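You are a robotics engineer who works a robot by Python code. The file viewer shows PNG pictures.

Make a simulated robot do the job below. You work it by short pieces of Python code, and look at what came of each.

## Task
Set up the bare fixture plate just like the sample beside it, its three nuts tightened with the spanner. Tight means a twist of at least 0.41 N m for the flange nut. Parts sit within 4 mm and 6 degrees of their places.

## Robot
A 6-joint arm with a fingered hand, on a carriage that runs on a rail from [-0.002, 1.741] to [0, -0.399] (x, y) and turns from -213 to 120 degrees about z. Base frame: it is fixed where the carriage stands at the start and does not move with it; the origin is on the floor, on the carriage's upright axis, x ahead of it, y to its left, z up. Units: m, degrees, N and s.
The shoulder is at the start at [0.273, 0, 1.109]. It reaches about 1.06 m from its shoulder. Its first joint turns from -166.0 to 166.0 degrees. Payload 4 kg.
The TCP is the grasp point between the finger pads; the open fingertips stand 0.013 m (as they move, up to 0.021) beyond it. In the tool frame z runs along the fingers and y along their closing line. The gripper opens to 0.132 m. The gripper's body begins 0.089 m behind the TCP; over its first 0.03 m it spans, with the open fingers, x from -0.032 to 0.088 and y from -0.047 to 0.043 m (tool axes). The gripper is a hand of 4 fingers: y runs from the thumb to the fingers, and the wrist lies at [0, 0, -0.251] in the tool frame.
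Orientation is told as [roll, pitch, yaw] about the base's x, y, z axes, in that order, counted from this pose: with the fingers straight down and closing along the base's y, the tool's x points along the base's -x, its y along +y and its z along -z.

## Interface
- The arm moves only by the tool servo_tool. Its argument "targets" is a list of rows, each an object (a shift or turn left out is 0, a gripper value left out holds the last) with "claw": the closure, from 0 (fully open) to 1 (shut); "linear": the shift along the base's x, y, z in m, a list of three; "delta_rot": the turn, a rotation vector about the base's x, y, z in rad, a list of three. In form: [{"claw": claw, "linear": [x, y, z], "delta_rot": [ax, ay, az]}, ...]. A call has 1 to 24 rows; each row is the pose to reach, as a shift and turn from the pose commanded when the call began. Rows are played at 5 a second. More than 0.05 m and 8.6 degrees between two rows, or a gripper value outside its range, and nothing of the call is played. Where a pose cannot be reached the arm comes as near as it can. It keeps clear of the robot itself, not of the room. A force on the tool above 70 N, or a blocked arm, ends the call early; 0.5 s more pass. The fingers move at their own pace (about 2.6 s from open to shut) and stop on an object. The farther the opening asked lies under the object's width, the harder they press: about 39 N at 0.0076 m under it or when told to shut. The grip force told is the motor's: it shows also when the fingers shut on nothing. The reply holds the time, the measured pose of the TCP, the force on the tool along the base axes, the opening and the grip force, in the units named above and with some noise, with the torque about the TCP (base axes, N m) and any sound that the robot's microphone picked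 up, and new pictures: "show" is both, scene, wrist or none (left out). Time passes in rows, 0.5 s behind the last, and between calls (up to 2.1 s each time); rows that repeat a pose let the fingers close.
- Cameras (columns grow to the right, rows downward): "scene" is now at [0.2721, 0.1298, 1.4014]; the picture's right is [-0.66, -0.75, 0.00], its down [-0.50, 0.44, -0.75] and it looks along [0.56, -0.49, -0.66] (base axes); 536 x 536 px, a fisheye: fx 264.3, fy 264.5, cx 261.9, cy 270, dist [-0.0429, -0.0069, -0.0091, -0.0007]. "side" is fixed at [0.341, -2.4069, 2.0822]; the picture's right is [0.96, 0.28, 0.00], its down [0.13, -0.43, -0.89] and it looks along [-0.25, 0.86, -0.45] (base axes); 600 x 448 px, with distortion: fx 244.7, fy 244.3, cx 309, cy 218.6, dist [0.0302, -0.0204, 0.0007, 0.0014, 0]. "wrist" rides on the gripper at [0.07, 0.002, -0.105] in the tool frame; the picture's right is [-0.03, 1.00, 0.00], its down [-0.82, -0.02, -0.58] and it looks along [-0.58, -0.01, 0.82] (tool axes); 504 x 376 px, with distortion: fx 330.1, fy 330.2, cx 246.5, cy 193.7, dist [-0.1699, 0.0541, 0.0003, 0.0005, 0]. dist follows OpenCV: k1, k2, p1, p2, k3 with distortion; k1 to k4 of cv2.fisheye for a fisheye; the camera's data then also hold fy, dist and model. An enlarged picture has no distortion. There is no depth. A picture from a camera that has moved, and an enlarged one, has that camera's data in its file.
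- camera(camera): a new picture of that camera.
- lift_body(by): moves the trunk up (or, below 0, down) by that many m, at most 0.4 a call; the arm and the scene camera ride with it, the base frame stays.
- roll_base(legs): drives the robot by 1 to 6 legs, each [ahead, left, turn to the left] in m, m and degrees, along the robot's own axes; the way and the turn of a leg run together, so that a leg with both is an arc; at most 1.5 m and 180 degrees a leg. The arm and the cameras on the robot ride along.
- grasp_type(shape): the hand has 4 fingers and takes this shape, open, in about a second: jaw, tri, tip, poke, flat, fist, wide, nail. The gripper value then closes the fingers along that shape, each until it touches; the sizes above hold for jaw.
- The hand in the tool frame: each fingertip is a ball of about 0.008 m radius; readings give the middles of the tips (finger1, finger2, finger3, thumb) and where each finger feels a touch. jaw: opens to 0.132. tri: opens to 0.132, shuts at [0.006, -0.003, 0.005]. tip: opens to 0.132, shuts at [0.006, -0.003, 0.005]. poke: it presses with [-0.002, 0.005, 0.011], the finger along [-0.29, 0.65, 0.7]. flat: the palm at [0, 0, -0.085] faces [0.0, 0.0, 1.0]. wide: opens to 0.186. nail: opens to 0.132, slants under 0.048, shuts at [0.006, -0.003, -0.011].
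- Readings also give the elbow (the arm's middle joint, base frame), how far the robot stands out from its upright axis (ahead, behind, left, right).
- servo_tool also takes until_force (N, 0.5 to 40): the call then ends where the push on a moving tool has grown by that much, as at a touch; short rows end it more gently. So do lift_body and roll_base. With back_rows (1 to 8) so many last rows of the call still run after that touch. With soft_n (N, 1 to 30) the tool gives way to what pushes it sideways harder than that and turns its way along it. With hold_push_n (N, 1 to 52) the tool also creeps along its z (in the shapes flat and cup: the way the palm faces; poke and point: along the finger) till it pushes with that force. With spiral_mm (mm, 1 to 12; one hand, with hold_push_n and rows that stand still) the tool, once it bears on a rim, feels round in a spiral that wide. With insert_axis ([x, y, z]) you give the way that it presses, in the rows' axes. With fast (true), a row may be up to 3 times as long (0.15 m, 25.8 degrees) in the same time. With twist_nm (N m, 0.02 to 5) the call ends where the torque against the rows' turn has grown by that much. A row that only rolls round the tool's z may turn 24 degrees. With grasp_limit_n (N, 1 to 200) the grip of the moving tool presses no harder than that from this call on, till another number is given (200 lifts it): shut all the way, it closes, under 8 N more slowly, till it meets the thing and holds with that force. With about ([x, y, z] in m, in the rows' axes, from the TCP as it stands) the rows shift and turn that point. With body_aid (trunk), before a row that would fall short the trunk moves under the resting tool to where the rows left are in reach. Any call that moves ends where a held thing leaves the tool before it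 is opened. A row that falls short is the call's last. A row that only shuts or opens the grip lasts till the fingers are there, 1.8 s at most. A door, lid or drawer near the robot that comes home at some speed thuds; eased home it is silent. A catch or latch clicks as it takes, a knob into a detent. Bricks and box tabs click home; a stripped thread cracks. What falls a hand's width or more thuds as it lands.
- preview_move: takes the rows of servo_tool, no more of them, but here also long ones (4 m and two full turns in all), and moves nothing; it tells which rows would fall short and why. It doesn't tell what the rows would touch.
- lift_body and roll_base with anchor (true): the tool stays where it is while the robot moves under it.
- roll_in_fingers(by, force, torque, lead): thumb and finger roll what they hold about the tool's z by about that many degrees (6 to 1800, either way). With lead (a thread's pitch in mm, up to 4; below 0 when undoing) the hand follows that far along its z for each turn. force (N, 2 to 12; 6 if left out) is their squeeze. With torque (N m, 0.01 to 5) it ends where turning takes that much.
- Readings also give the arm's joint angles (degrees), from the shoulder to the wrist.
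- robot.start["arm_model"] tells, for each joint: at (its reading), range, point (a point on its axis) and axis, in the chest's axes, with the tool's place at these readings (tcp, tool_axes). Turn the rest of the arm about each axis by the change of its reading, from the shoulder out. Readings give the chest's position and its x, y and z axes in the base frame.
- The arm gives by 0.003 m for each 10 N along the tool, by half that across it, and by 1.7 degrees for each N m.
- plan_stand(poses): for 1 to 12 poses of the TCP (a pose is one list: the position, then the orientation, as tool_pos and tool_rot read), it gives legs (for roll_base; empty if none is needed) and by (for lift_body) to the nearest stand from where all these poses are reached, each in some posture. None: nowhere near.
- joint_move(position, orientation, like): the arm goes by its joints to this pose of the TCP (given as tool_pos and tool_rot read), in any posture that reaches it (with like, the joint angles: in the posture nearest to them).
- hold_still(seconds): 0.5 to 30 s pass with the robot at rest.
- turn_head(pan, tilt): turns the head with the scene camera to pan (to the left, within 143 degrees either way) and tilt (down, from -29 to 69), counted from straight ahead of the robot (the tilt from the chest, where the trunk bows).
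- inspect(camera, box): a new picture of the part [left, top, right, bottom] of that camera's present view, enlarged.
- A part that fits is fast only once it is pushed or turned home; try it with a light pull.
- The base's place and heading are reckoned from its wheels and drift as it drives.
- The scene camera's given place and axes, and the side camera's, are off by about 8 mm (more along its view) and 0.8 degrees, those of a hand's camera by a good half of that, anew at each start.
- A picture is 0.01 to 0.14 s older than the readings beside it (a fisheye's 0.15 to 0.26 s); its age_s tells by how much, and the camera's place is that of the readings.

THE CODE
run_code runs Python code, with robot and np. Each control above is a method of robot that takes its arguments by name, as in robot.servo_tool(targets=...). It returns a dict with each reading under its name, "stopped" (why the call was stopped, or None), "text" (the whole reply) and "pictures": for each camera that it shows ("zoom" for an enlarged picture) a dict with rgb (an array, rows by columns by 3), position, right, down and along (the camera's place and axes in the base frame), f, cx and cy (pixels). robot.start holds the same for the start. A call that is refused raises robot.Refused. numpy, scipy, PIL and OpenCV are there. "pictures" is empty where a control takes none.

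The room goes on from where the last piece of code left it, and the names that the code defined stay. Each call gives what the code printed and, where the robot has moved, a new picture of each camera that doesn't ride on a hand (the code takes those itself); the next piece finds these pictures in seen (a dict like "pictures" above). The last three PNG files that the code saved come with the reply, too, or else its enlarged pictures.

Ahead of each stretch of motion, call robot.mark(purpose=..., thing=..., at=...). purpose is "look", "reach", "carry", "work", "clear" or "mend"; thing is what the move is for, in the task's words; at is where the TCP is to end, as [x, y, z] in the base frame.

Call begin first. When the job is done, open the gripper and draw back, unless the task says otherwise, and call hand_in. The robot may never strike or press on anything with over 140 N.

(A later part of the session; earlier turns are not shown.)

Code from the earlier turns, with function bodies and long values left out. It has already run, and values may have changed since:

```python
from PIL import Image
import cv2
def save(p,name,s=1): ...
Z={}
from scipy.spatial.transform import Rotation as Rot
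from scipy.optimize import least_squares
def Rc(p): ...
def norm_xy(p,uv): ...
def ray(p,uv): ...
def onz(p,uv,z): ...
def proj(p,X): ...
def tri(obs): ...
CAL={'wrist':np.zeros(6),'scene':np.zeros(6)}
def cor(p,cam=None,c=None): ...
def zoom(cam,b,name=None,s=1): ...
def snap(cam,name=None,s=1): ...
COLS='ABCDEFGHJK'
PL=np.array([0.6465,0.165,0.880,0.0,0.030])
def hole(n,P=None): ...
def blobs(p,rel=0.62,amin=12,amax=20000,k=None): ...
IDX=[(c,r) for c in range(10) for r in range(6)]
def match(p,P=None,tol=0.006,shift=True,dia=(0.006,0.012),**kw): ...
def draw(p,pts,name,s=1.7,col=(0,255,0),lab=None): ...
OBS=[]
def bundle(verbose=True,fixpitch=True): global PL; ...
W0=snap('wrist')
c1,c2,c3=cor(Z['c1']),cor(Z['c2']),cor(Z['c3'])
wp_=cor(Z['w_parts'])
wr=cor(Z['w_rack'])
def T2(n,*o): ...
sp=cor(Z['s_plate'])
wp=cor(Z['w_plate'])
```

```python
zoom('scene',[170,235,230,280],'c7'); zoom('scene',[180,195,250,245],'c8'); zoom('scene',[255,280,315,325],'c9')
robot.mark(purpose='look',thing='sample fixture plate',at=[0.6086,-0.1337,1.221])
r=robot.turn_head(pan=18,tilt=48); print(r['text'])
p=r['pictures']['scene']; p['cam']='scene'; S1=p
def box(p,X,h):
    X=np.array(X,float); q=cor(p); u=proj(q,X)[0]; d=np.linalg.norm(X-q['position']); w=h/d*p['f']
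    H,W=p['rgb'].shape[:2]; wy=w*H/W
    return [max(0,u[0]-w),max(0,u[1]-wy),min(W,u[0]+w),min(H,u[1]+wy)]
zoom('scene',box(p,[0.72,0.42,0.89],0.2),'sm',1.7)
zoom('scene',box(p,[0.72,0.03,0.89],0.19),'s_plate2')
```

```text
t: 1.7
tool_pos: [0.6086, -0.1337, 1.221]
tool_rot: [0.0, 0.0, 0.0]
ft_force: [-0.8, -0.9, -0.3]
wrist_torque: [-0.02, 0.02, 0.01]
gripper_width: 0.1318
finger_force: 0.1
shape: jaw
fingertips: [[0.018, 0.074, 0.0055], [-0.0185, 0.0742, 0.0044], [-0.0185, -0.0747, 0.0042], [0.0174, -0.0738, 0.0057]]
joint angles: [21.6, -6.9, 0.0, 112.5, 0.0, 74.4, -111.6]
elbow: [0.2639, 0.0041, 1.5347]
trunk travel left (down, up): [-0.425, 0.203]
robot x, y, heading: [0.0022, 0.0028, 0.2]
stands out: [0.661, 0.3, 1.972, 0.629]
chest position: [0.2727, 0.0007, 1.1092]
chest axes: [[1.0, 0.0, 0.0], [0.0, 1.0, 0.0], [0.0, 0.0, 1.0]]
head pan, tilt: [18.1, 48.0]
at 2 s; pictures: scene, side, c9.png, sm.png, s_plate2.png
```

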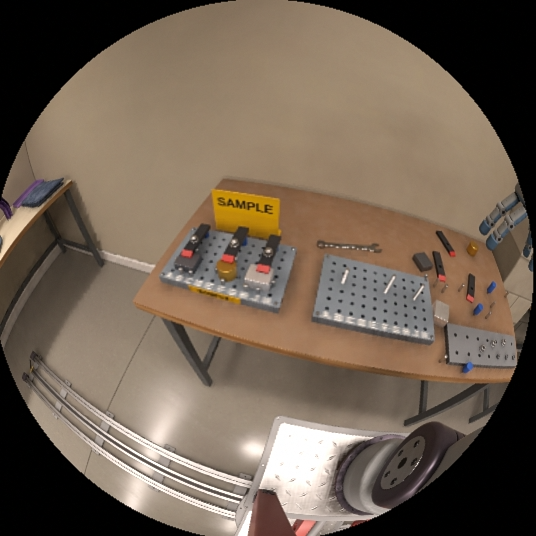

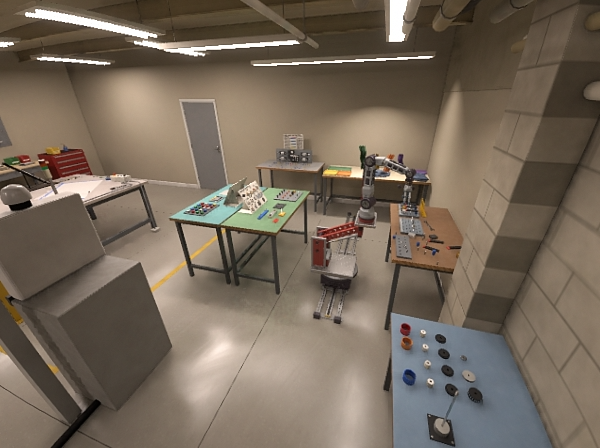

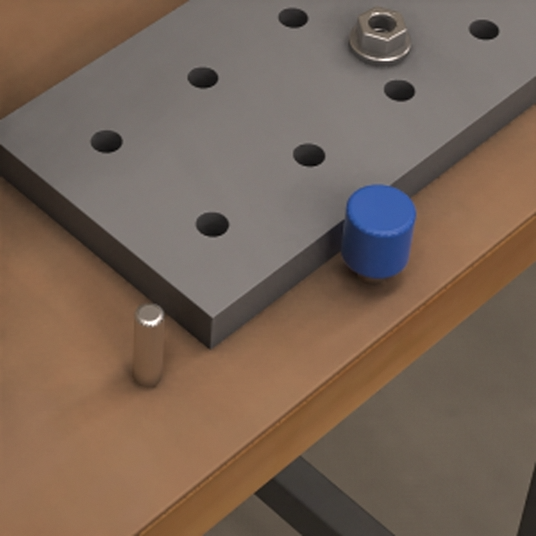

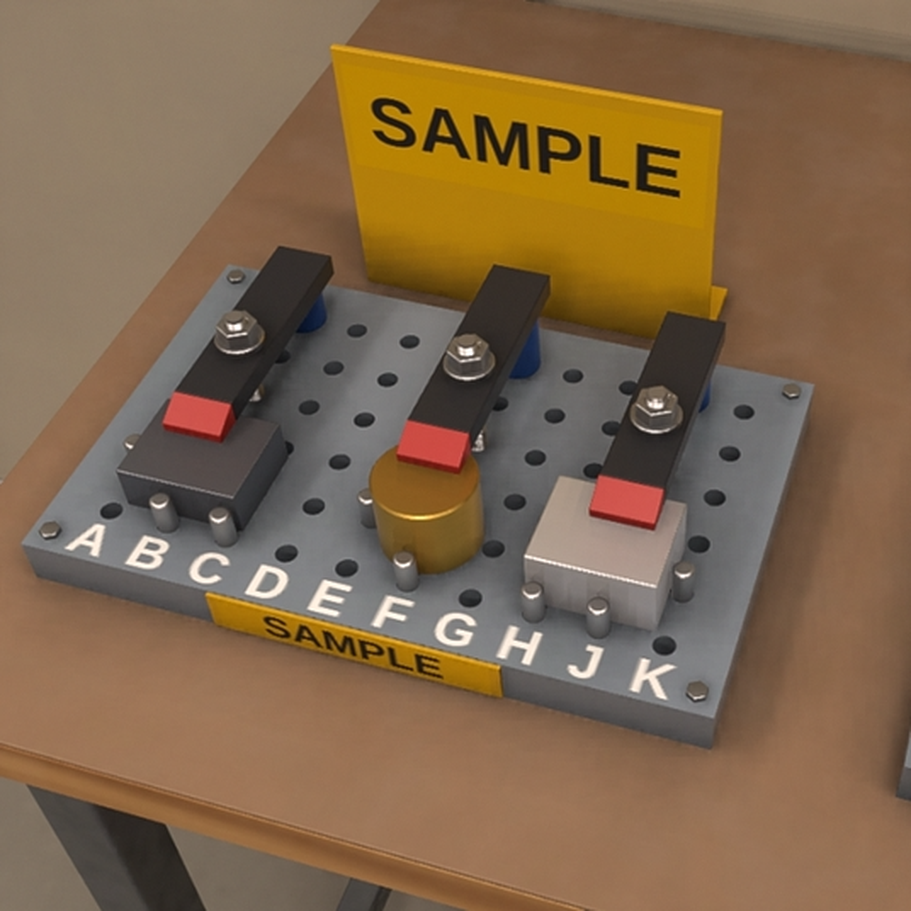

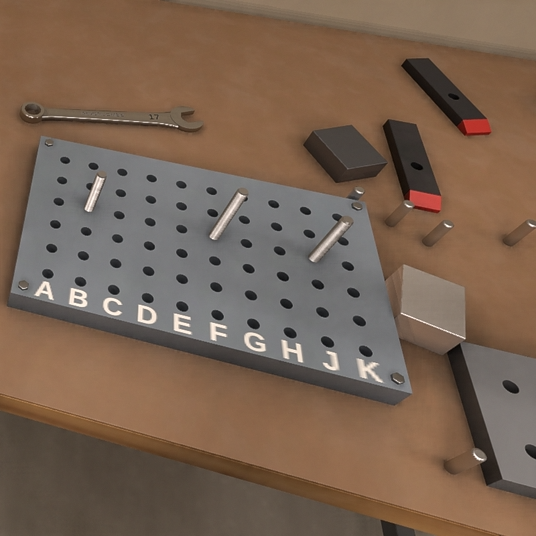

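```python
m=match(Z['s_plate2'],k=25,dia=(0.006,0.016)); print(len(m)); OBS.append((Z['s_plate2'],m)); bundle()
sm=cor(Z['sm'])
a1=onz(sm,np.array([111,510])/1.7,PL[2]); k1=onz(sm,np.array([664,645])/1.7,PL[2]); k6=onz(sm,np.array([743,411])/1.7,PL[2]); print(a1,k1,k6)
PS=np.array([a1[0],a1[1],PL[2],np.arctan2(k6[1]-k1[1],k6[0]-k1[0]),0.03])
ms=match(Z['sm'],P=PS,k=25,dia=(0.006,0.016)); print(len(ms))
s=least_squares(lambda x:(proj(sm,np.array([hole(i[0],np.r_[x,0.03]) for i in ms]))-np.array([i[1] for i in ms])).ravel(),PS[:4]); PS=np.r_[s.x,0.03]; print(PS,s.fun.std())
for n,h in [('smB','B3'),('smF','F3'),('smJ','J3')]:
    p=zoom('scene',box(S1,hole(h,PS)+[0.0,0,0.02],0.085),n)
    pts=proj(cor(p),[hole(i,PS) for i in IDX])
    draw(p,pts,n,1.8,lab=[COLS[c]+str(r+1) for c,r in IDX])
```

```text
53
wrist [-0.9459  0.6382 -0.4693] [ 0.0068 -0.0036  0.0007] scene [-0.7855  0.816   0.6652] [-0.0045 -0.004  -0.0038] PL [0.6432 0.1694 0.8842 0.007  0.03  ] 0.3998461641758096 0.5391808887940798
[0.6402 0.5791 0.8842] [0.6421 0.3088 0.8842] [0.7924 0.3103 0.8842]
22
[0.6397 0.5789 0.8846 0.0073 0.03  ] 0.042104432828902257
at 2 s; pictures: smB.png, smF.png, smJ.png
```

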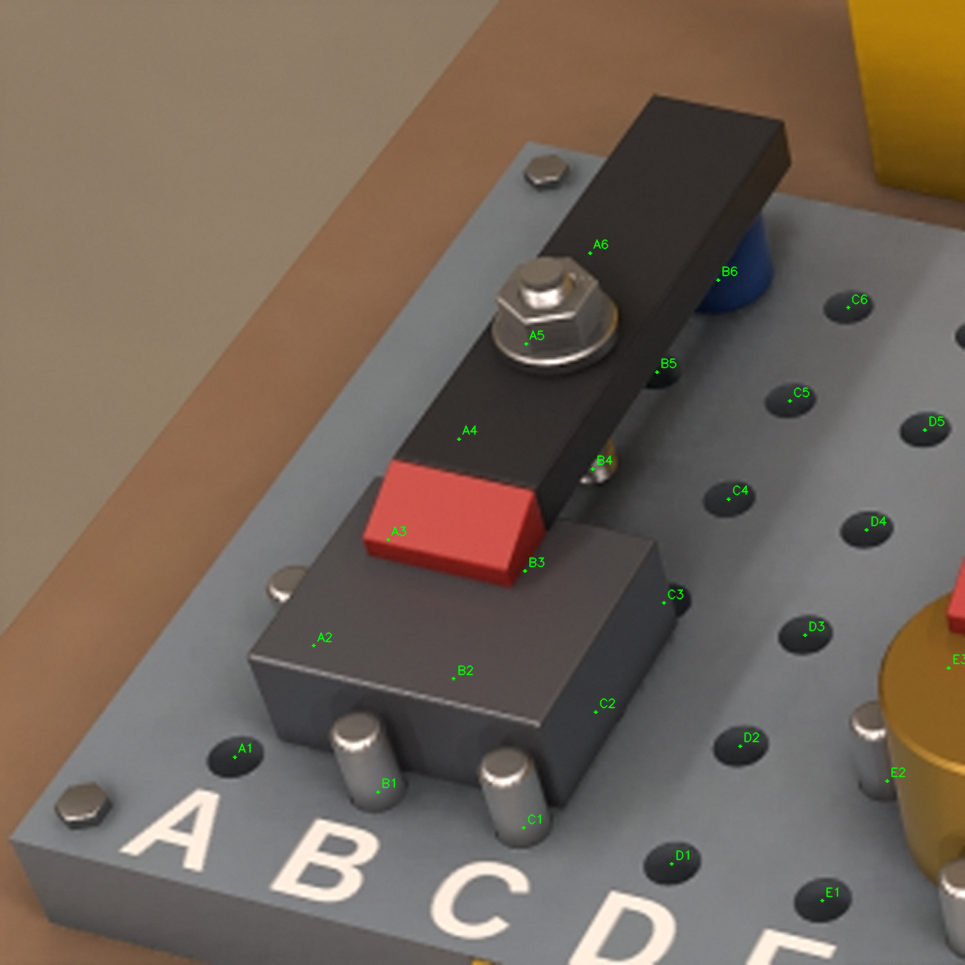

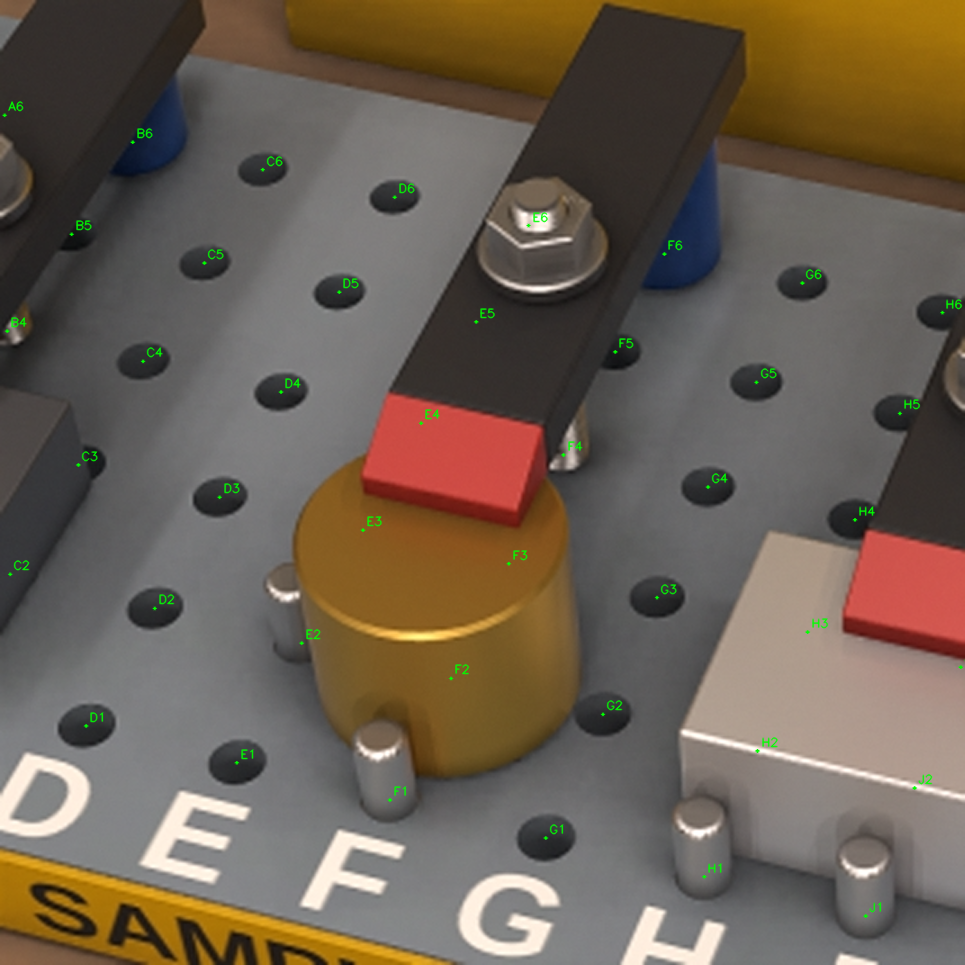

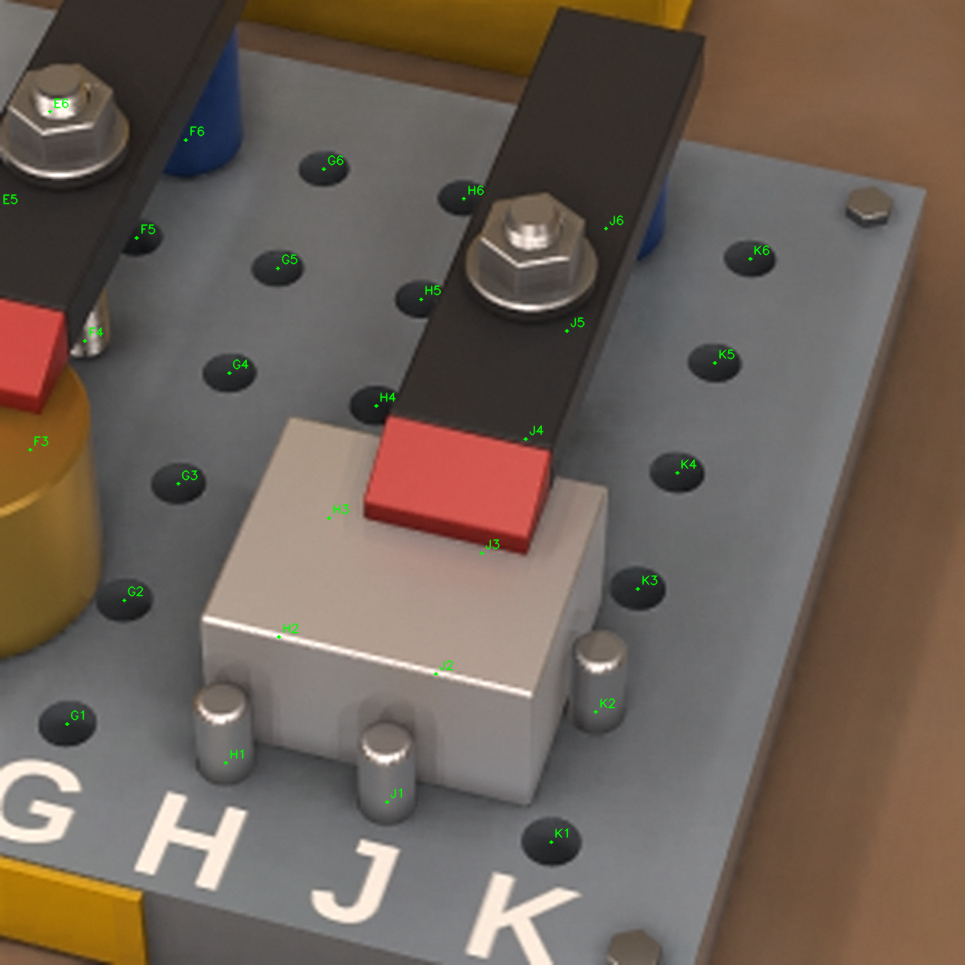

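```python
def px(uv,s): return (np.array(uv,float)+.5)/s-.5
def inplate(X,P):
    d=np.array(X)-[P[0],P[1],P[2]]; ca,sa=np.cos(P[3]),np.sin(P[3])
    return np.array([ca*d[...,0]+sa*d[...,1],-(-sa*d[...,0]+ca*d[...,1]),d[...,2]]).T*1000
def height(p,uv,xy):
    d=ray(p,uv)[0]; o=p['position']; t=np.dot(np.array(xy[:2])-o[:2],d[:2])/np.dot(d[:2],d[:2]); X=o+t*d
    return X[2],np.linalg.norm(X[:2]-xy[:2])
B,F,J=cor(Z['smB']),cor(Z['smF']),cor(Z['smJ']); z0=PS[2]
for n,p,uv in [('B1',B,(355,732)),('C1',B,(505,767)),('F1',F,(378,739)),('H1',J,(221,702)),('K2',J,(600,649)),('B4',B,(542,272)),('F4',F,(537,193)),('J4',J,(531,209))]:
    h,e=height(p,px(uv,1.8),hole(n,PS)); print(n,round((h-z0)*1000,1),round(e*1000,1))
b=onz(B,px((561,808),1.8),z0); h,e=height(B,px((540,722),1.8),b); print('dark',inplate(b,PS),h-z0,e)
print(inplate(onz(B,px([(248,657),(540,722),(656,541),(377,478)],1.8),h),PS))
print('strap nose',inplate(onz(B,px([(365,553),(511,586)],1.8),h),PS))
hB=h
b=onz(J,px((528,804),1.8),z0); h,e=height(J,px((531,692),1.8),b); print('alu',inplate(b,PS),h-z0,e)
print(inplate(onz(J,px([(202,618),(531,692),(607,488),(291,418)],1.8),h),PS))
print('strap nose',inplate(onz(J,px([(364,517),(526,554)],1.8),h),PS))
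for t in (0.010,0.012,0.014): print(t,inplate(onz(J,px([(388,416),(550,451),(705,37),(559,7)],1.8),h+t),PS))
print('brass base',inplate(onz(F,px([(445,778),(580,690),(318,690)],1.8),z0),PS))
for t in (0.036,0.038,0.04): print(t,inplate(onz(F,px([(294,548),(568,530),(420,637),(363,492),(518,526)],1.8),z0+t),PS))
cur=np.array([0.6086,-0.1337,1.221])
for X in [(1.07,-0.42,0.89),(1.06,-0.28,0.87),(0.92,-0.55,0.89),(0.57,-0.17,0.89),(0.85,0.12,0.87)]:
    r=robot.preview_move(targets=[{'linear':list(np.array(X)-cur)}]); print(X,r['text'])
```

```text
B1 16.9 0.2
C1 17.0 0.1
F1 17.3 0.2
H1 17.3 0.0
K2 17.8 0.2
B4 52.5 0.2
F4 68.8 0.1
J4 61.2 0.3
dark [ 6.2039 64.6013  0.    ] 0.02378528904159416 0.0008130570924321338
[[ 5.7246  6.5103 23.7853]
 [ 6.7092 65.2383 23.7853]
 [54.7331 65.4014 23.7853]
 [54.7284  6.5664 23.7853]]
strap nose [[35.9447 14.1454 23.7853]
 [36.0931 44.5204 23.7853]]
alu [  6.6295 263.9728   0.    ] 0.03190518084247129 0.0001786848934817078
[[  5.8104 205.1678  31.9052]
 [  6.5861 263.7995  31.9052]
 [ 54.7826 264.313   31.9052]
 [ 54.5823 205.2762  31.9052]]
strap nose [[ 35.8106 224.996   31.9052]
 [ 35.8241 254.6908  31.9052]]
0.01 [[ 51.3919 224.6966  41.9052]
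 [ 51.648  254.3969  41.9052]
 [165.2877 254.4027  41.9052]
 [165.5573 224.7169  41.9052]]
0.012 [[ 49.6473 225.2517  43.9052]
 [ 49.9023 254.8258  43.9052]
 [163.0589 254.8316  43.9052]
 [163.3273 225.2719  43.9052]]
0.014 [[ 47.9027 225.8068  45.9052]
 [ 48.1567 255.2546  45.9052]
 [160.8301 255.2604  45.9052]
 [161.0974 225.827   45.9052]]
brass base [[  7.4771 157.7661   0.    ]
 [ 34.1458 174.0421   0.    ]
 [ 20.1307 127.5386   0.    ]]
0.036 [[ 22.8622 126.5201  36.    ]
 [ 41.0675 171.8023  36.    ]
 [  9.8091 155.8653  36.    ]
 [ 39.116  133.0602  36.    ]
 [ 39.3914 162.8763  36.    ]]
0.038 [[ 21.2591 127.4806  38.    ]
 [ 39.388  172.5726  38.    ]
 [  8.2607 156.7025  38.    ]
 [ 37.4446 133.9933  38.    ]
 [ 37.7188 163.6842  38.    ]]
0.04 [[ 19.6559 128.4411  40.    ]
 [ 37.7084 173.343   40.    ]
 [  6.7124 157.5398  40.    ]
 [ 35.7732 134.9263  40.    ]
 [ 36.0463 164.492   40.    ]]
(1.07, -0.42, 0.89) would fall short: row 1 (row 1: the arm is stretched; short by 0.121 m and 0.0 degrees; no clear posture reaches the last pose from here; with body_aid the robot looks for a place from which the rows are in reach)
fingertips at the last pose, as now bent (base frame): [[1.053, -0.346, 0.885], [1.089, -0.346, 0.885], [1.089, -0.494, 0.885], [1.053, -0.494, 0.885]]
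(1.06, -0.28, 0.87) would fall short: row 1 (row 1: the arm is stretched; short by 0.04 m and 0.0 degrees; no clear posture reaches the last pose from here; it does with the tool turned by [0.0, -30.0, 0.0] degrees about the base axes; with body_aid the robot looks for a place from which the rows are in reach)
fingertips at the last pose, as now bent (base frame): [[1.043, -0.206, 0.865], [1.079, -0.206, 0.865], [1.079, -0.354, 0.865], [1.043, -0.354, 0.865]]
(0.92, -0.55, 0.89) would fall short: row 1 (row 1: the arm is stretched; short by 0.058 m and 0.0 degrees; no clear posture reaches the last pose from here; it does with the tool turned by [-21.0, -21.0, 0.0] degrees about the base axes; with body_aid the robot looks for a place from which the rows are in reach)
fingertips at the last pose, as now bent (base frame): [[0.903, -0.476, 0.885], [0.939, -0.476, 0.885], [0.939, -0.624, 0.885], [0.903, -0.624, 0.885]]
(0.57, -0.17, 0.89) every row is in reach
fingertips at the last pose, as now bent (base frame): [[0.553, -0.096, 0.885], [0.589, -0.096, 0.885], [0.589, -0.244, 0.885], [0.553, -0.244, 0.885]]
(0.85, 0.12, 0.87) every row is in reach
fingertips at the last pose, as now bent (base frame): [[0.833, 0.194, 0.865], [0.869, 0.194, 0.865], [0.869, 0.046, 0.865], [0.833, 0.046, 0.865]]
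at 2 s; pictures: scene, side
```

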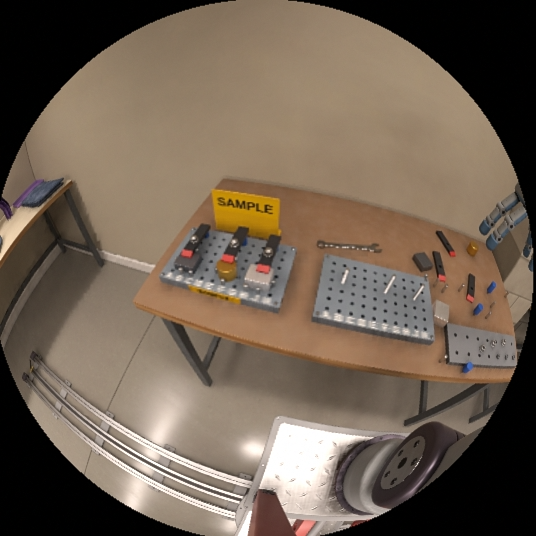

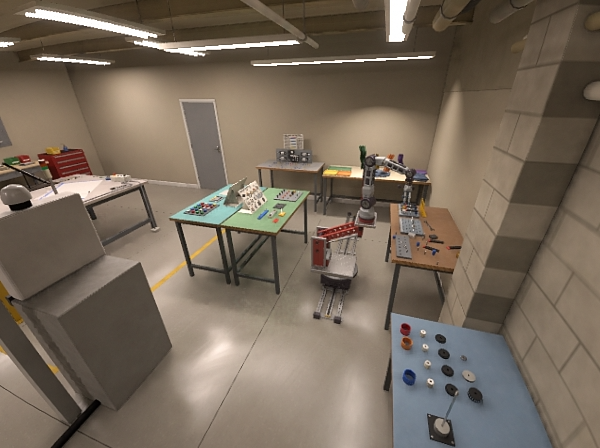

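```python
c1,c2,c3=cor(Z['c1']),cor(Z['c2']),cor(Z['c3']); wp_=cor(Z['w_parts']); wr=cor(Z['w_rack'])
T2('brass',(c1,(60,104),1.6),(wp_,(233,583),1.7))
T2('strap3 hole',(c2,(277,221),1.6),(wp_,(418,540),1.7))
print(onz(c1,px((707,170),1.6),0.8925))
for poses in ([[1.06,-0.42,0.885,0,0,0]],[[1.06,-0.28,0.87,0,0,0]],[[1.06,-0.42,0.885,0,0,0],[1.06,-0.28,0.87,0,0,0],[0.57,-0.17,0.89,0,0,0],[0.86,0.13,0.87,0,0,0],[0.645,0.14,0.9,0,0,0]],
   [[1.06,-0.42,0.885,0,-10,0],[1.06,-0.28,0.87,0,-5,0],[0.57,-0.17,0.89,0,0,0],[0.86,0.13,0.87,0,0,0],[0.645,0.14,0.9,0,0,0]]):
    r=robot.plan_stand(poses=poses); print(r['text'])
zoom('side',[290,130,480,320],'side1',1.6)
```

```text
brass [ 1.0663 -0.4095  0.9001] 0.0
strap3 hole [ 1.0562 -0.2732  0.8683] 0.2
[ 0.8758 -0.5666  0.8925]
legs: [[0.0004, -0.4018, 0.0]]
by: -0.1
legs: [[0.0002, -0.224, 0.0]]
by: -0.1
legs: None
by: None
legs: [[0.0001, -0.149, 0.0], [0.0, 0.0, -15.0]]
by: -0.1
at 2 s; pictures: scene, side, side1.png
```

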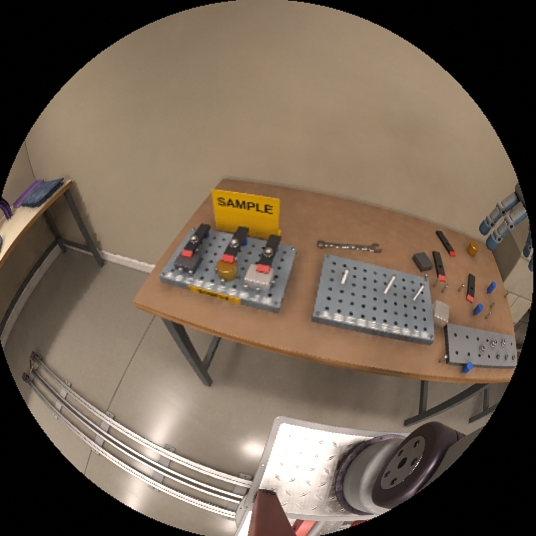

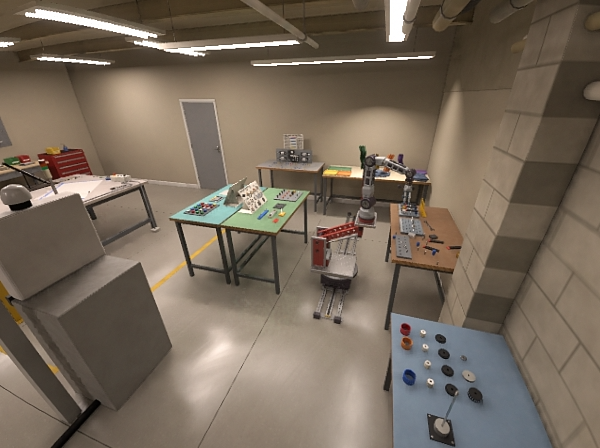

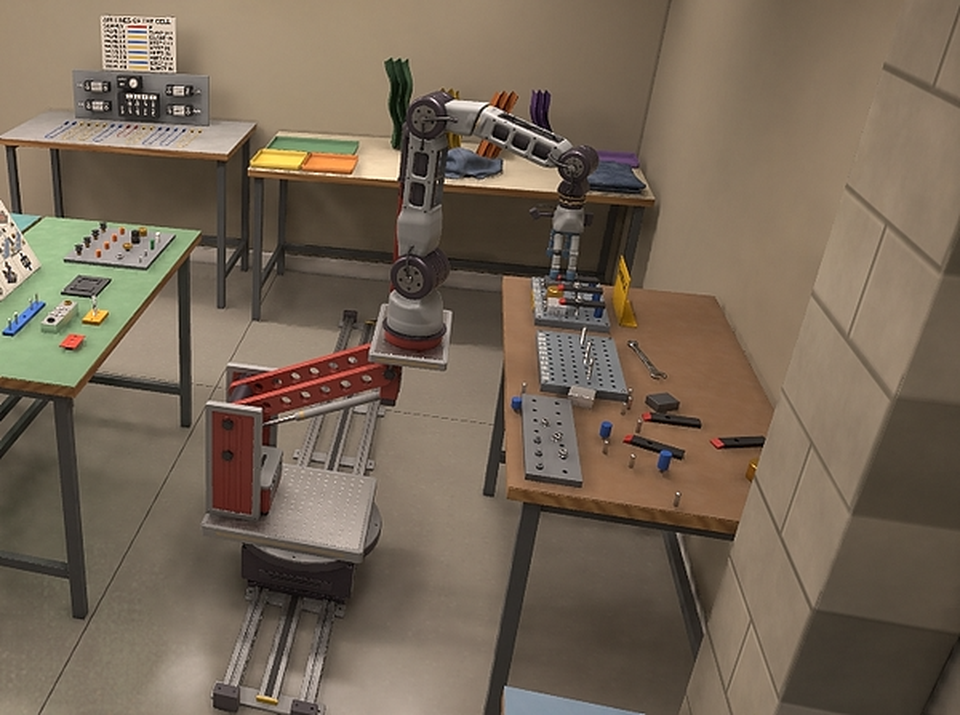

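```python
PL0=PL.copy(); CAL0={k:v.copy() for k,v in CAL.items()}; OBS0=list(OBS)
robot.mark(purpose='reach',thing='locating pin',at=[0.833,-0.122,0.892])
r=robot.roll_base(legs=[[0,-0.27,0]]); print(r['text'])
Wa=snap('wrist','w_a',1.5)
pa=zoom('wrist',[300,20,504,200],'w_plate_a')
r=robot.lift_body(by=-0.08); print(r['text'])
r=robot.grasp_type(shape='tip'); print(r['text'])
Wb=snap('wrist','w_b',1.5); Sb=snap('scene')
T=np.array(r['tool_pos'])
zoom('scene',box(Sb,T+[0,0,0.06],0.13),'hand',1.6)
```

```text
t: 3.7
tool_pos: [0.6093, -0.4027, 1.2208]
tool_rot: [0.0, 0.0, 0.0]
ft_force: [-0.1, -0.5, -0.3]
wrist_torque: [0.02, 0.02, -0.02]
gripper_width: 0.1318
finger_force: 0.0
shape: jaw
fingertips: [[0.018, 0.074, 0.0055], [-0.0185, 0.0742, 0.0044], [-0.0185, -0.0747, 0.0042], [0.0174, -0.0738, 0.0057]]
joint angles: [21.6, -6.9, 0.0, 112.5, 0.0, 74.4, -111.6]
elbow: [0.2622, -0.2654, 1.5354]
trunk travel left (down, up): [-0.425, 0.203]
robot x, y, heading: [0.0014, -0.269, -0.0]
stands out: [0.661, 0.3, 2.241, 0.36]
chest position: [0.2728, -0.2691, 1.1092]
chest axes: [[1.0, 0.0, 0.0], [0.0, 1.0, 0.0], [0.0, 0.0, 1.0]]
head pan, tilt: [18.1, 48.0]
t: 5.2
tool_pos: [0.6087, -0.404, 1.1408]
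tool_rot: [0.0, 0.0, 0.0]
ft_force: [0.3, -0.3, 0.0]
wrist_torque: [-0.01, 0.04, -0.01]
gripper_width: 0.1318
finger_force: 0.1
shape: jaw
fingertips: [[0.018, 0.074, 0.0055], [-0.0185, 0.0742, 0.0044], [-0.0185, -0.0747, 0.0042], [0.0174, -0.0738, 0.0057]]
joint angles: [23.5, -10.6, 0.0, 116.0, 0.0, 74.6, -113.5]
elbow: [0.2672, -0.2535, 1.4541]
trunk travel left (down, up): [-0.345, 0.283]
robot x, y, heading: [0.0029, -0.2648, 0.1]
stands out: [0.661, 0.3, 2.241, 0.359]
chest position: [0.3011, -0.2704, 1.0303]
chest axes: [[1.0, -0.0001, -0.0001], [0.0001, 1.0, 0.0], [0.0001, 0.0, 1.0]]
head pan, tilt: [18.1, 48.0]
t: 6.1
tool_pos: [0.6088, -0.4039, 1.1405]
tool_rot: [0.0, 0.0, 0.0]
ft_force: [0.4, 0.7, -0.5]
wrist_torque: [-0.05, 0.01, 0.02]
gripper_width: 0.1318
finger_force: 0.0
shape: tip
fingertips: [[0.018, 0.074, 0.0055], [-0.0185, 0.0742, 0.0044], [-0.0185, -0.0747, 0.0042], [0.0174, -0.0738, 0.0057]]
joint angles: [23.5, -10.6, 0.0, 116.0, 0.0, 74.5, -113.5]
elbow: [0.2696, -0.2555, 1.4523]
trunk travel left (down, up): [-0.345, 0.283]
robot x, y, heading: [0.0029, -0.2648, 0.1]
stands out: [0.661, 0.3, 2.241, 0.359]
chest position: [0.301, -0.2704, 1.0303]
chest axes: [[1.0, -0.0001, 0.0], [0.0001, 1.0, 0.0], [0.0, 0.0, 1.0]]
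head pan, tilt: [18.1, 48.0]
at 6 s; pictures: scene, side, w_plate_a.png, w_b.png, hand.png
```

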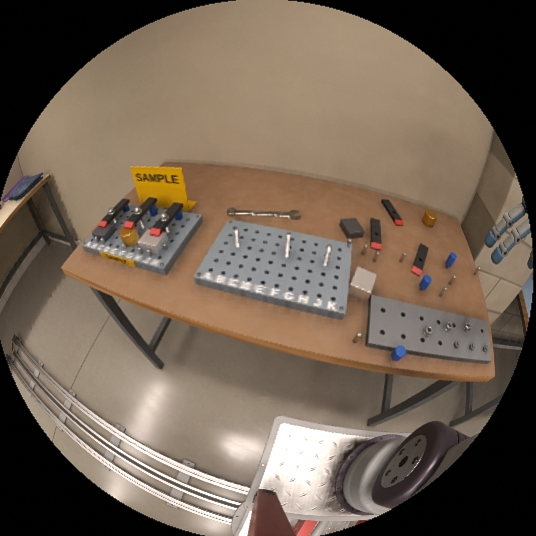

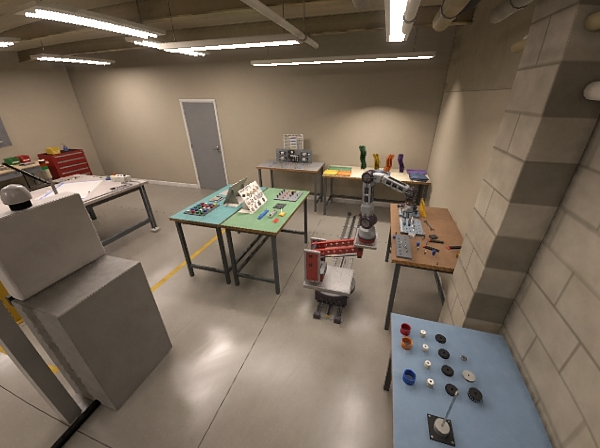

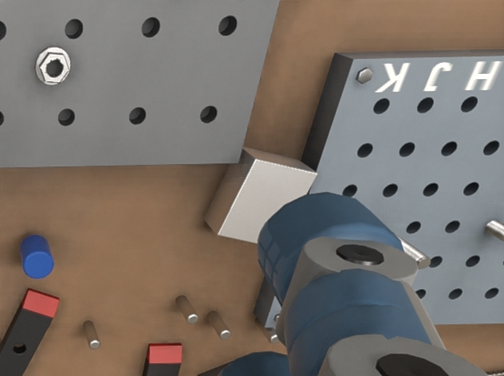

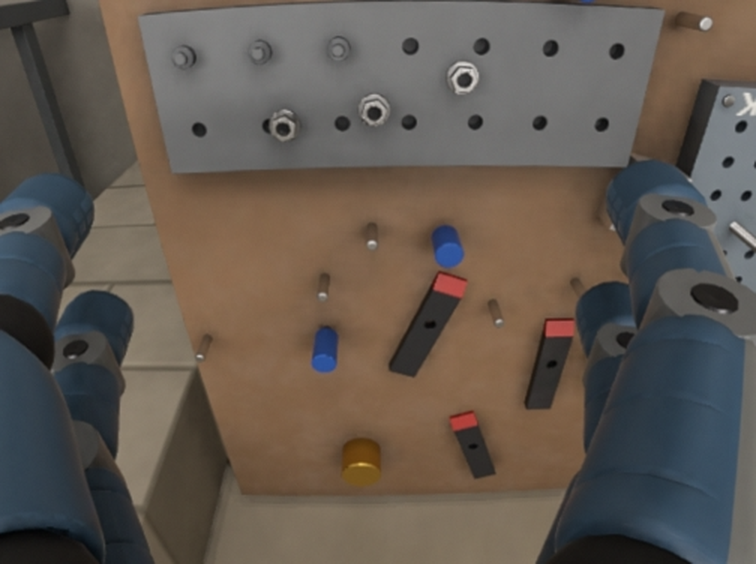

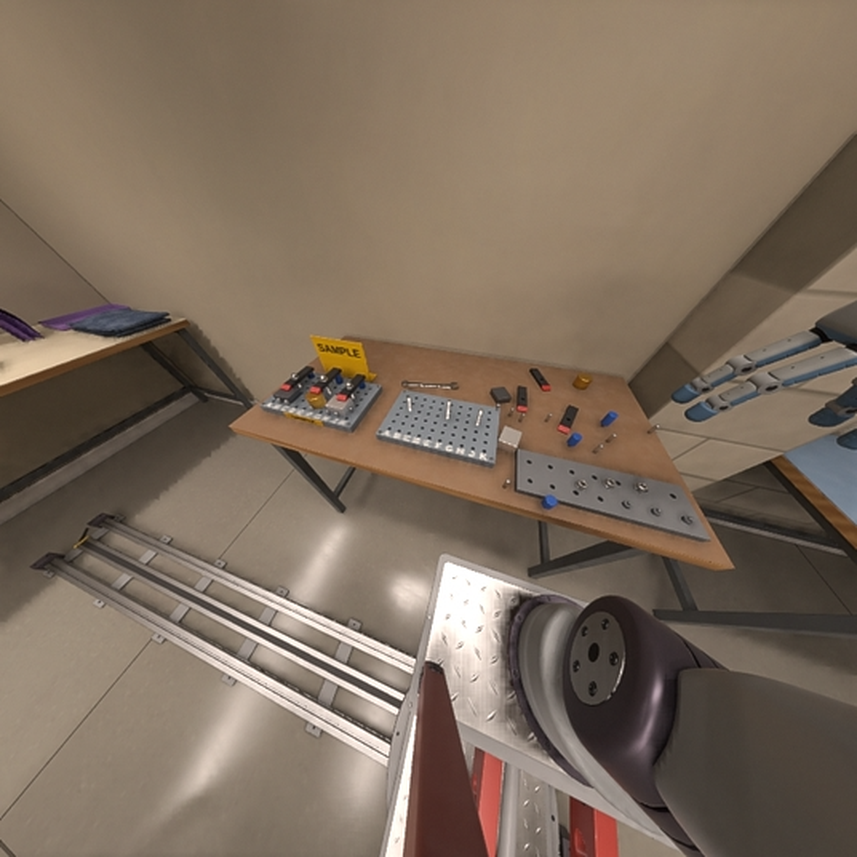

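```python
R0=np.diag([-1.,1,-1])
def Rt(yaw=0,pitch=0,roll=0): return Rot.from_euler('xyz',[roll,pitch,yaw],degrees=True).as_matrix()@R0
ST={}
def upd(r):
    ST['r']=r; ST['p']=np.array(r['tool_pos']); a=r['tool_rot']; ST['R']=Rt(a[2],a[1],a[0]); return r
def brief(r,tips=False):
    s=f"t {r['t']} pos {r['tool_pos']} rot {r['tool_rot']} F {r['ft_force']} T {r['wrist_torque']} w {r['gripper_width']} gf {r['finger_force']} stop {r['stopped']}"
    known=('t','tool_pos','tool_rot','ft_force','wrist_torque','gripper_width','finger_force','shape','fingertips','joint angles','elbow','trunk travel left (down, up)','robot x, y, heading','stands out','chest position','chest axes','head pan, tilt')
    ex=[l for l in r['text'].split('\n') if l.split(':')[0] not in known]
    if tips: s+=f"\n   tips {r['fingertips']} joints {r['joint angles']}"
    print(s,*['\n   '+e for e in ex]); return r
upd(r); CMD={'p':ST['p'].copy(),'R':ST['R'].copy()}
w0=robot.start['pictures']['wrist']; RTC=R0.T@Rc(w0); TTC=R0.T@(w0['position']-np.array(robot.start['tool_pos']))
def toolof(p):
    R=Rc(p)@np.linalg.inv(RTC); u,_,v=np.linalg.svd(R); R=u@v
    return np.array(p['position'])-R@TTC,R
def play(poses,show=True,tips=False,**kw):
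    # poses: list of (p,R,claw or None), absolute
    r=None
    for i in range(0,len(poses),24):
        ch=poses[i:i+24]; rows=[]
        for p,R,c in ch:
            row={'linear':[float(x) for x in np.array(p)-CMD['p']],'delta_rot':[float(x) for x in Rot.from_matrix(R@CMD['R'].T).as_rotvec()]}
            if c is not None: row['claw']=float(np.clip(c,0,1))
            rows.append(row)
        r=upd(robot.servo_tool(targets=rows,**kw))
        if r['stopped'] or any(k in kw for k in('hold_push_n','soft_n')):
            CMD['p'],CMD['R']=ST['p'].copy(),ST['R'].copy()
            if r['stopped']: break
        else: CMD['p'],CMD['R']=np.array(ch[-1][0],float).copy(),ch[-1][1].copy()
    if show: brief(r,tips)
    return r
def path(wps,R1=None,claw=None,vmax=0.045,amax=7.5,blend=0.03,acc=0.014,rspan=(0,1),claw_from=0.0,v0=0.004,v1=0.003,R_0=None,p0=None):
    P=[CMD['p'] if p0 is None else np.array(p0)]+[np.array(w,float) for w in wps]; Ra=CMD['R'] if R_0 is None else R_0; R1=Ra if R1 is None else R1
    pts=[P[0]]
    for i in range(1,len(P)-1):
        a,b,c=P[i-1],P[i],P[i+1]; la,lc=np.linalg.norm(b-a),np.linalg.norm(c-b)
        if la<1e-6 or lc<1e-6: continue
        bl=blend[i-1] if np.ndim(blend) else blend
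        s=b+(a-b)/la*min(bl,la*(0.5 if i>1 else 0.9)); e=b+(c-b)/lc*min(bl,lc*(0.5 if i<len(P)-2 else 0.9))
        for t in np.linspace(0,1,12): pts.append((1-t)**2*s+2*t*(1-t)*b+t*t*e)
    pts.append(P[-1]); pts=np.array(pts); L=np.r_[0,np.cumsum(np.linalg.norm(np.diff(pts,axis=0),axis=1)+1e-9)]
    rv=Rot.from_matrix(R1@Ra.T).as_rotvec(); ang=np.degrees(np.linalg.norm(rv))
    s=np.linspace(0,L[-1],600); f=np.clip((s/L[-1]-rspan[0])/(rspan[1]-rspan[0]),0,1); f=0.5*f+0.5*f*f*(3-2*f)
    v=np.minimum(vmax,np.minimum(np.sqrt(v0**2+2*acc*s),np.sqrt(v1**2+2*acc*(L[-1]-s))))
    dt=np.maximum(np.diff(s)/(0.5*(v[1:]+v[:-1])),np.diff(f)*ang/amax); t=np.r_[0,np.cumsum(dt)]
    n=max(1,int(np.ceil(t[-1]))); out=[]
    for tt in np.linspace(0,t[-1],n+1)[1:]:
        ss=np.interp(tt,t,s); ff=np.interp(tt,t,f)
        out.append((np.array([np.interp(ss,L,pts[:,k]) for k in range(3)]),Rot.from_rotvec(rv*ff).as_matrix()@Ra,claw if ss/L[-1]>=claw_from else None))
    return out
def go(wps,R1=None,claw=None,tips=False,kw={},**k): return play(path(wps,R1,claw,**k),tips=tips,**kw)
SH=[]  # shots for calibration
def tiles(cam,n=2,m=2,reg=None):
    H,W=(376,504) if cam=='wrist' else (536,536); x0,y0,x1,y1=reg or (0,0,W,H)
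    return [zoom(cam,[x0+(x1-x0)*i/n,y0+(y1-y0)*j/m,x0+(x1-x0)*(i+1)/n,y0+(y1-y0)*(j+1)/m]) for j in range(m) for i in range(n)]
def shot(cam,n=2,m=2,reg=None,name=None,s=1.5):
    full=snap(cam,name,s); d={'cam':cam,'full':full,'pics':tiles(cam,n,m,reg),'sess':1}; SH.append(d); return d
shot('wrist',3,3); shot('scene',3,2,(180,190,500,380))
go([(0.585,-0.25,1.06)],Rt(30),claw=0.82,tips=True)
shot('wrist',3,3,name='w1'); Sb=snap('scene')
zoom('scene',box(Sb,ST['p']+[0,0,0.03],0.10),'hand',1.6)
```

```text
t 8.0 pos [0.5835, -0.249, 1.0612] rot [0.1, 0.3, 30.0] F [-0.5, -1.1, 0.3] T [-0.01, 0.03, 0.0] w 0.0407 gf 0.1 stop None
   tips [[0.0179, 0.0238, 0.0063], [-0.0181, 0.0239, 0.0059], [-0.0177, -0.0243, 0.0057], [0.0185, -0.0349, 0.0061]] joints [-4.2, -14.5, 0.0, 132.0, -0.1, 62.7, -115.9] 
   joints allow a turn about the tool's z of: [280.0, -50.0]
at 8 s; pictures: scene, side, w1.png, hand.png
```

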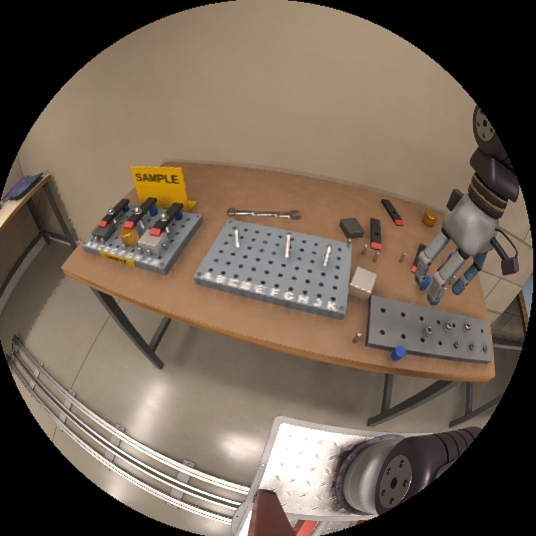

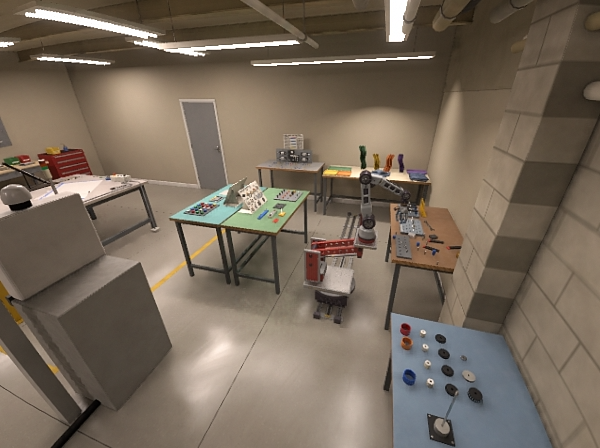

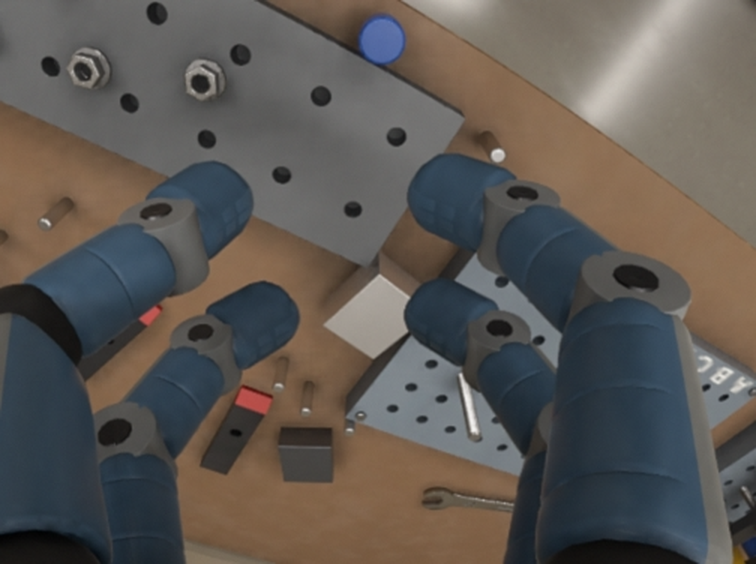

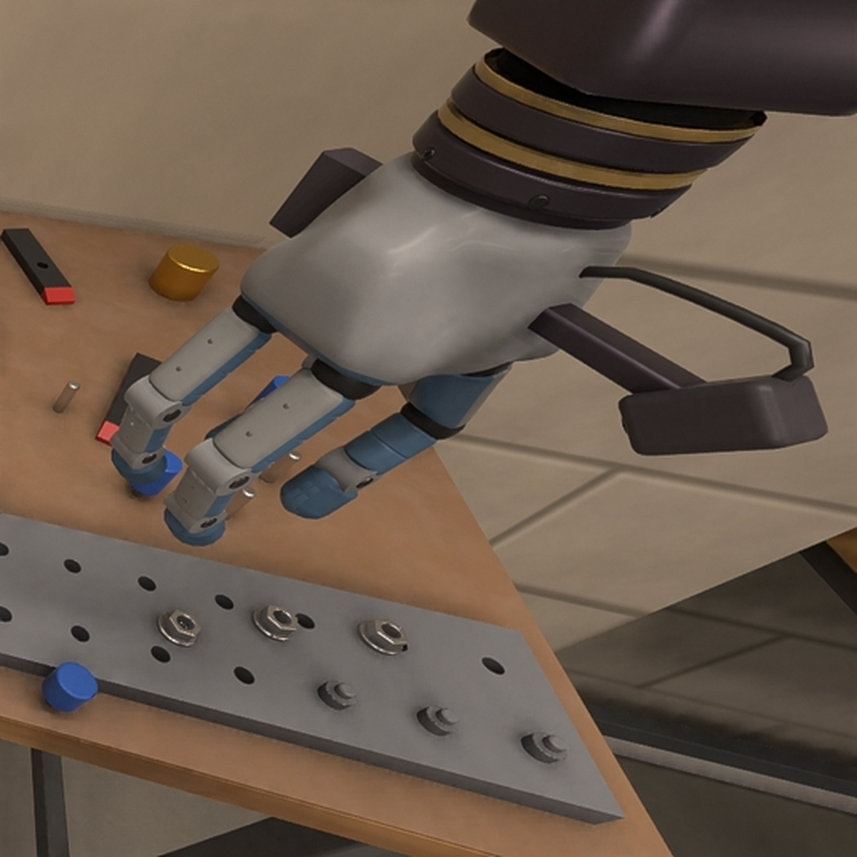

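```python
r=robot.camera(camera='wrist'); print(r['text'],r.keys())
r=upd(robot.hold_still(seconds=0.5)); brief(r,True)
snap('wrist','w1',1.5); Sb=snap('scene')
zoom('scene',box(Sb,ST['p']+[0,0,0.02],0.06),'hand',1.6)
print([toolof(p)[0] for p in SH[-1]['pics']])
```

```text
taken dict_keys(['stopped', 'text', 'taken', 'pictures'])
t 8.7 pos [0.5835, -0.2492, 1.0614] rot [0.2, 0.2, 30.1] F [-0.1, 0.2, 0.4] T [0.04, 0.03, -0.01] w 0.0233 gf 0.2 stop None
   tips [[0.0179, 0.0134, 0.0044], [-0.0176, 0.014, 0.0038], [-0.0183, -0.0139, 0.004], [0.018, -0.0201, 0.0039]] joints [-4.0, -14.5, 0.0, 132.0, 0.1, 62.8, -116.0] 
   mean force: [0.19, 0.01, 0.25]
[array([ 0.5855, -0.2492,  1.0604]), array([ 0.5855, -0.2492,  1.0604]), array([ 0.5855, -0.2492,  1.0604]), array([ 0.5855, -0.2492,  1.0604]), array([ 0.5855, -0.2492,  1.0604]), array([ 0.5855, -0.2492,  1.0604]), array([ 0.5855, -0.2492,  1.0604]), array([ 0.5855, -0.2492,  1.0604]), array([ 0.5855, -0.2492,  1.0604])]
at 9 s; pictures: scene, side, w1.png, hand.png
```

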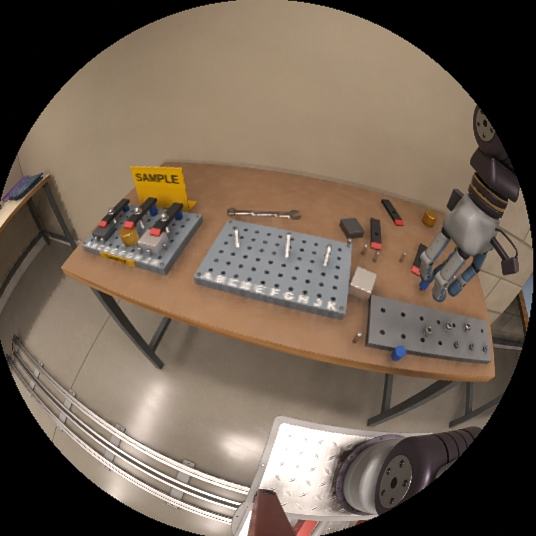

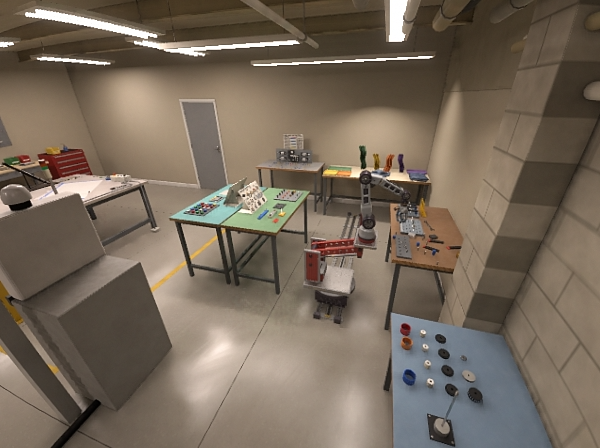

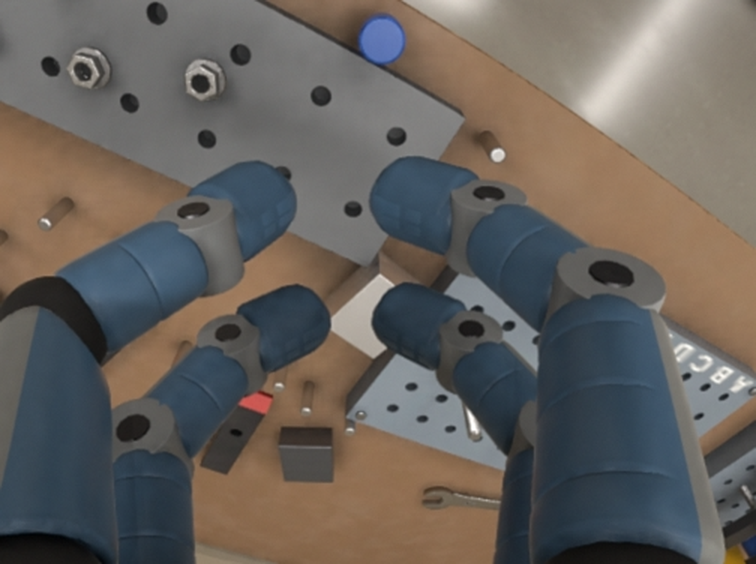

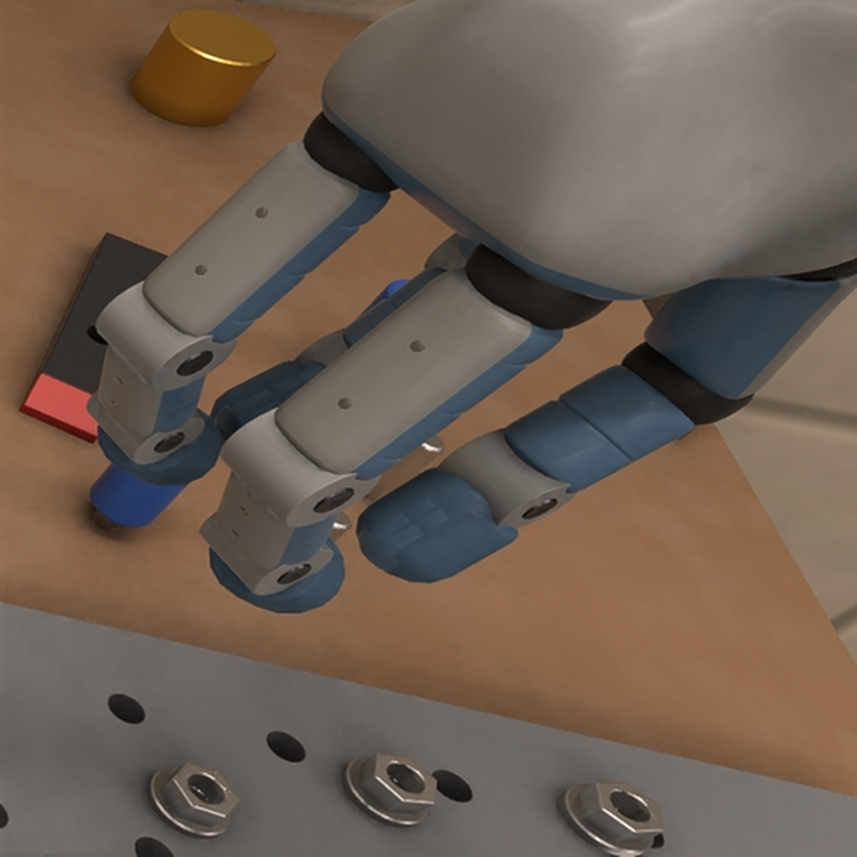

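```python
print(TTC,RTC)
for n,p in [('start',w0),('W0',W0),('Wa',Wa),('Wb',Wb),('sh0',SH[0]['full']),('sh2',SH[2]['full']),('now',Z['w1'])]:
    t,R=toolof(p); print(n,t,Rot.from_matrix(R@R0.T).as_euler('xyz',degrees=True),p['position'])
for n,p in [('S1',S1),('sh1',SH[1]['full']),('Sb',Sb)]: print(n,p['position'],p['right'],p['along'])
```

```text
[ 0.0685  0.0018 -0.1059] [[-0.0248 -0.8171 -0.5759]
 [ 0.9997 -0.0201 -0.0147]
 [ 0.0005 -0.5761  0.8174]]
start [ 0.6086 -0.1337  1.221 ] [ 0.  0. -0.] [ 0.5401 -0.1319  1.3269]
W0 [ 0.6086 -0.1337  1.221 ] [ 0.  0. -0.] [ 0.5401 -0.1319  1.3269]
Wa [ 0.6084 -0.4017  1.2205] [ 0.0001 -0.1399 -0.0383] [ 0.5396 -0.3999  1.3262]
Wb [ 0.6086 -0.4032  1.1404] [-0.0116 -0.1358 -0.0106] [ 0.5398 -0.4014  1.2461]
sh0 [ 0.6086 -0.4032  1.1404] [-0.0116 -0.1358 -0.0106] [ 0.5398 -0.4014  1.2461]
sh2 [ 0.5855 -0.2492  1.0603] [ 0.2097  0.1546 30.1511] [ 0.5258 -0.2822  1.1664]
now [ 0.5855 -0.2493  1.0605] [ 0.2384  0.1252 30.1188] [ 0.5258 -0.2824  1.1666]
S1 [0.2844 0.2166 1.3914] [ 0.3105 -0.9506  0.    ] [ 0.6358  0.2077 -0.7434]
sh1 [ 0.3137 -0.0532  1.312 ] [ 0.3105 -0.9506  0.    ] [ 0.6358  0.2077 -0.7434]
Sb [ 0.3137 -0.0532  1.312 ] [ 0.3105 -0.9506  0.    ] [ 0.6358  0.2077 -0.7434]
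at 9 s; pictures: none, as the robot has not moved
```

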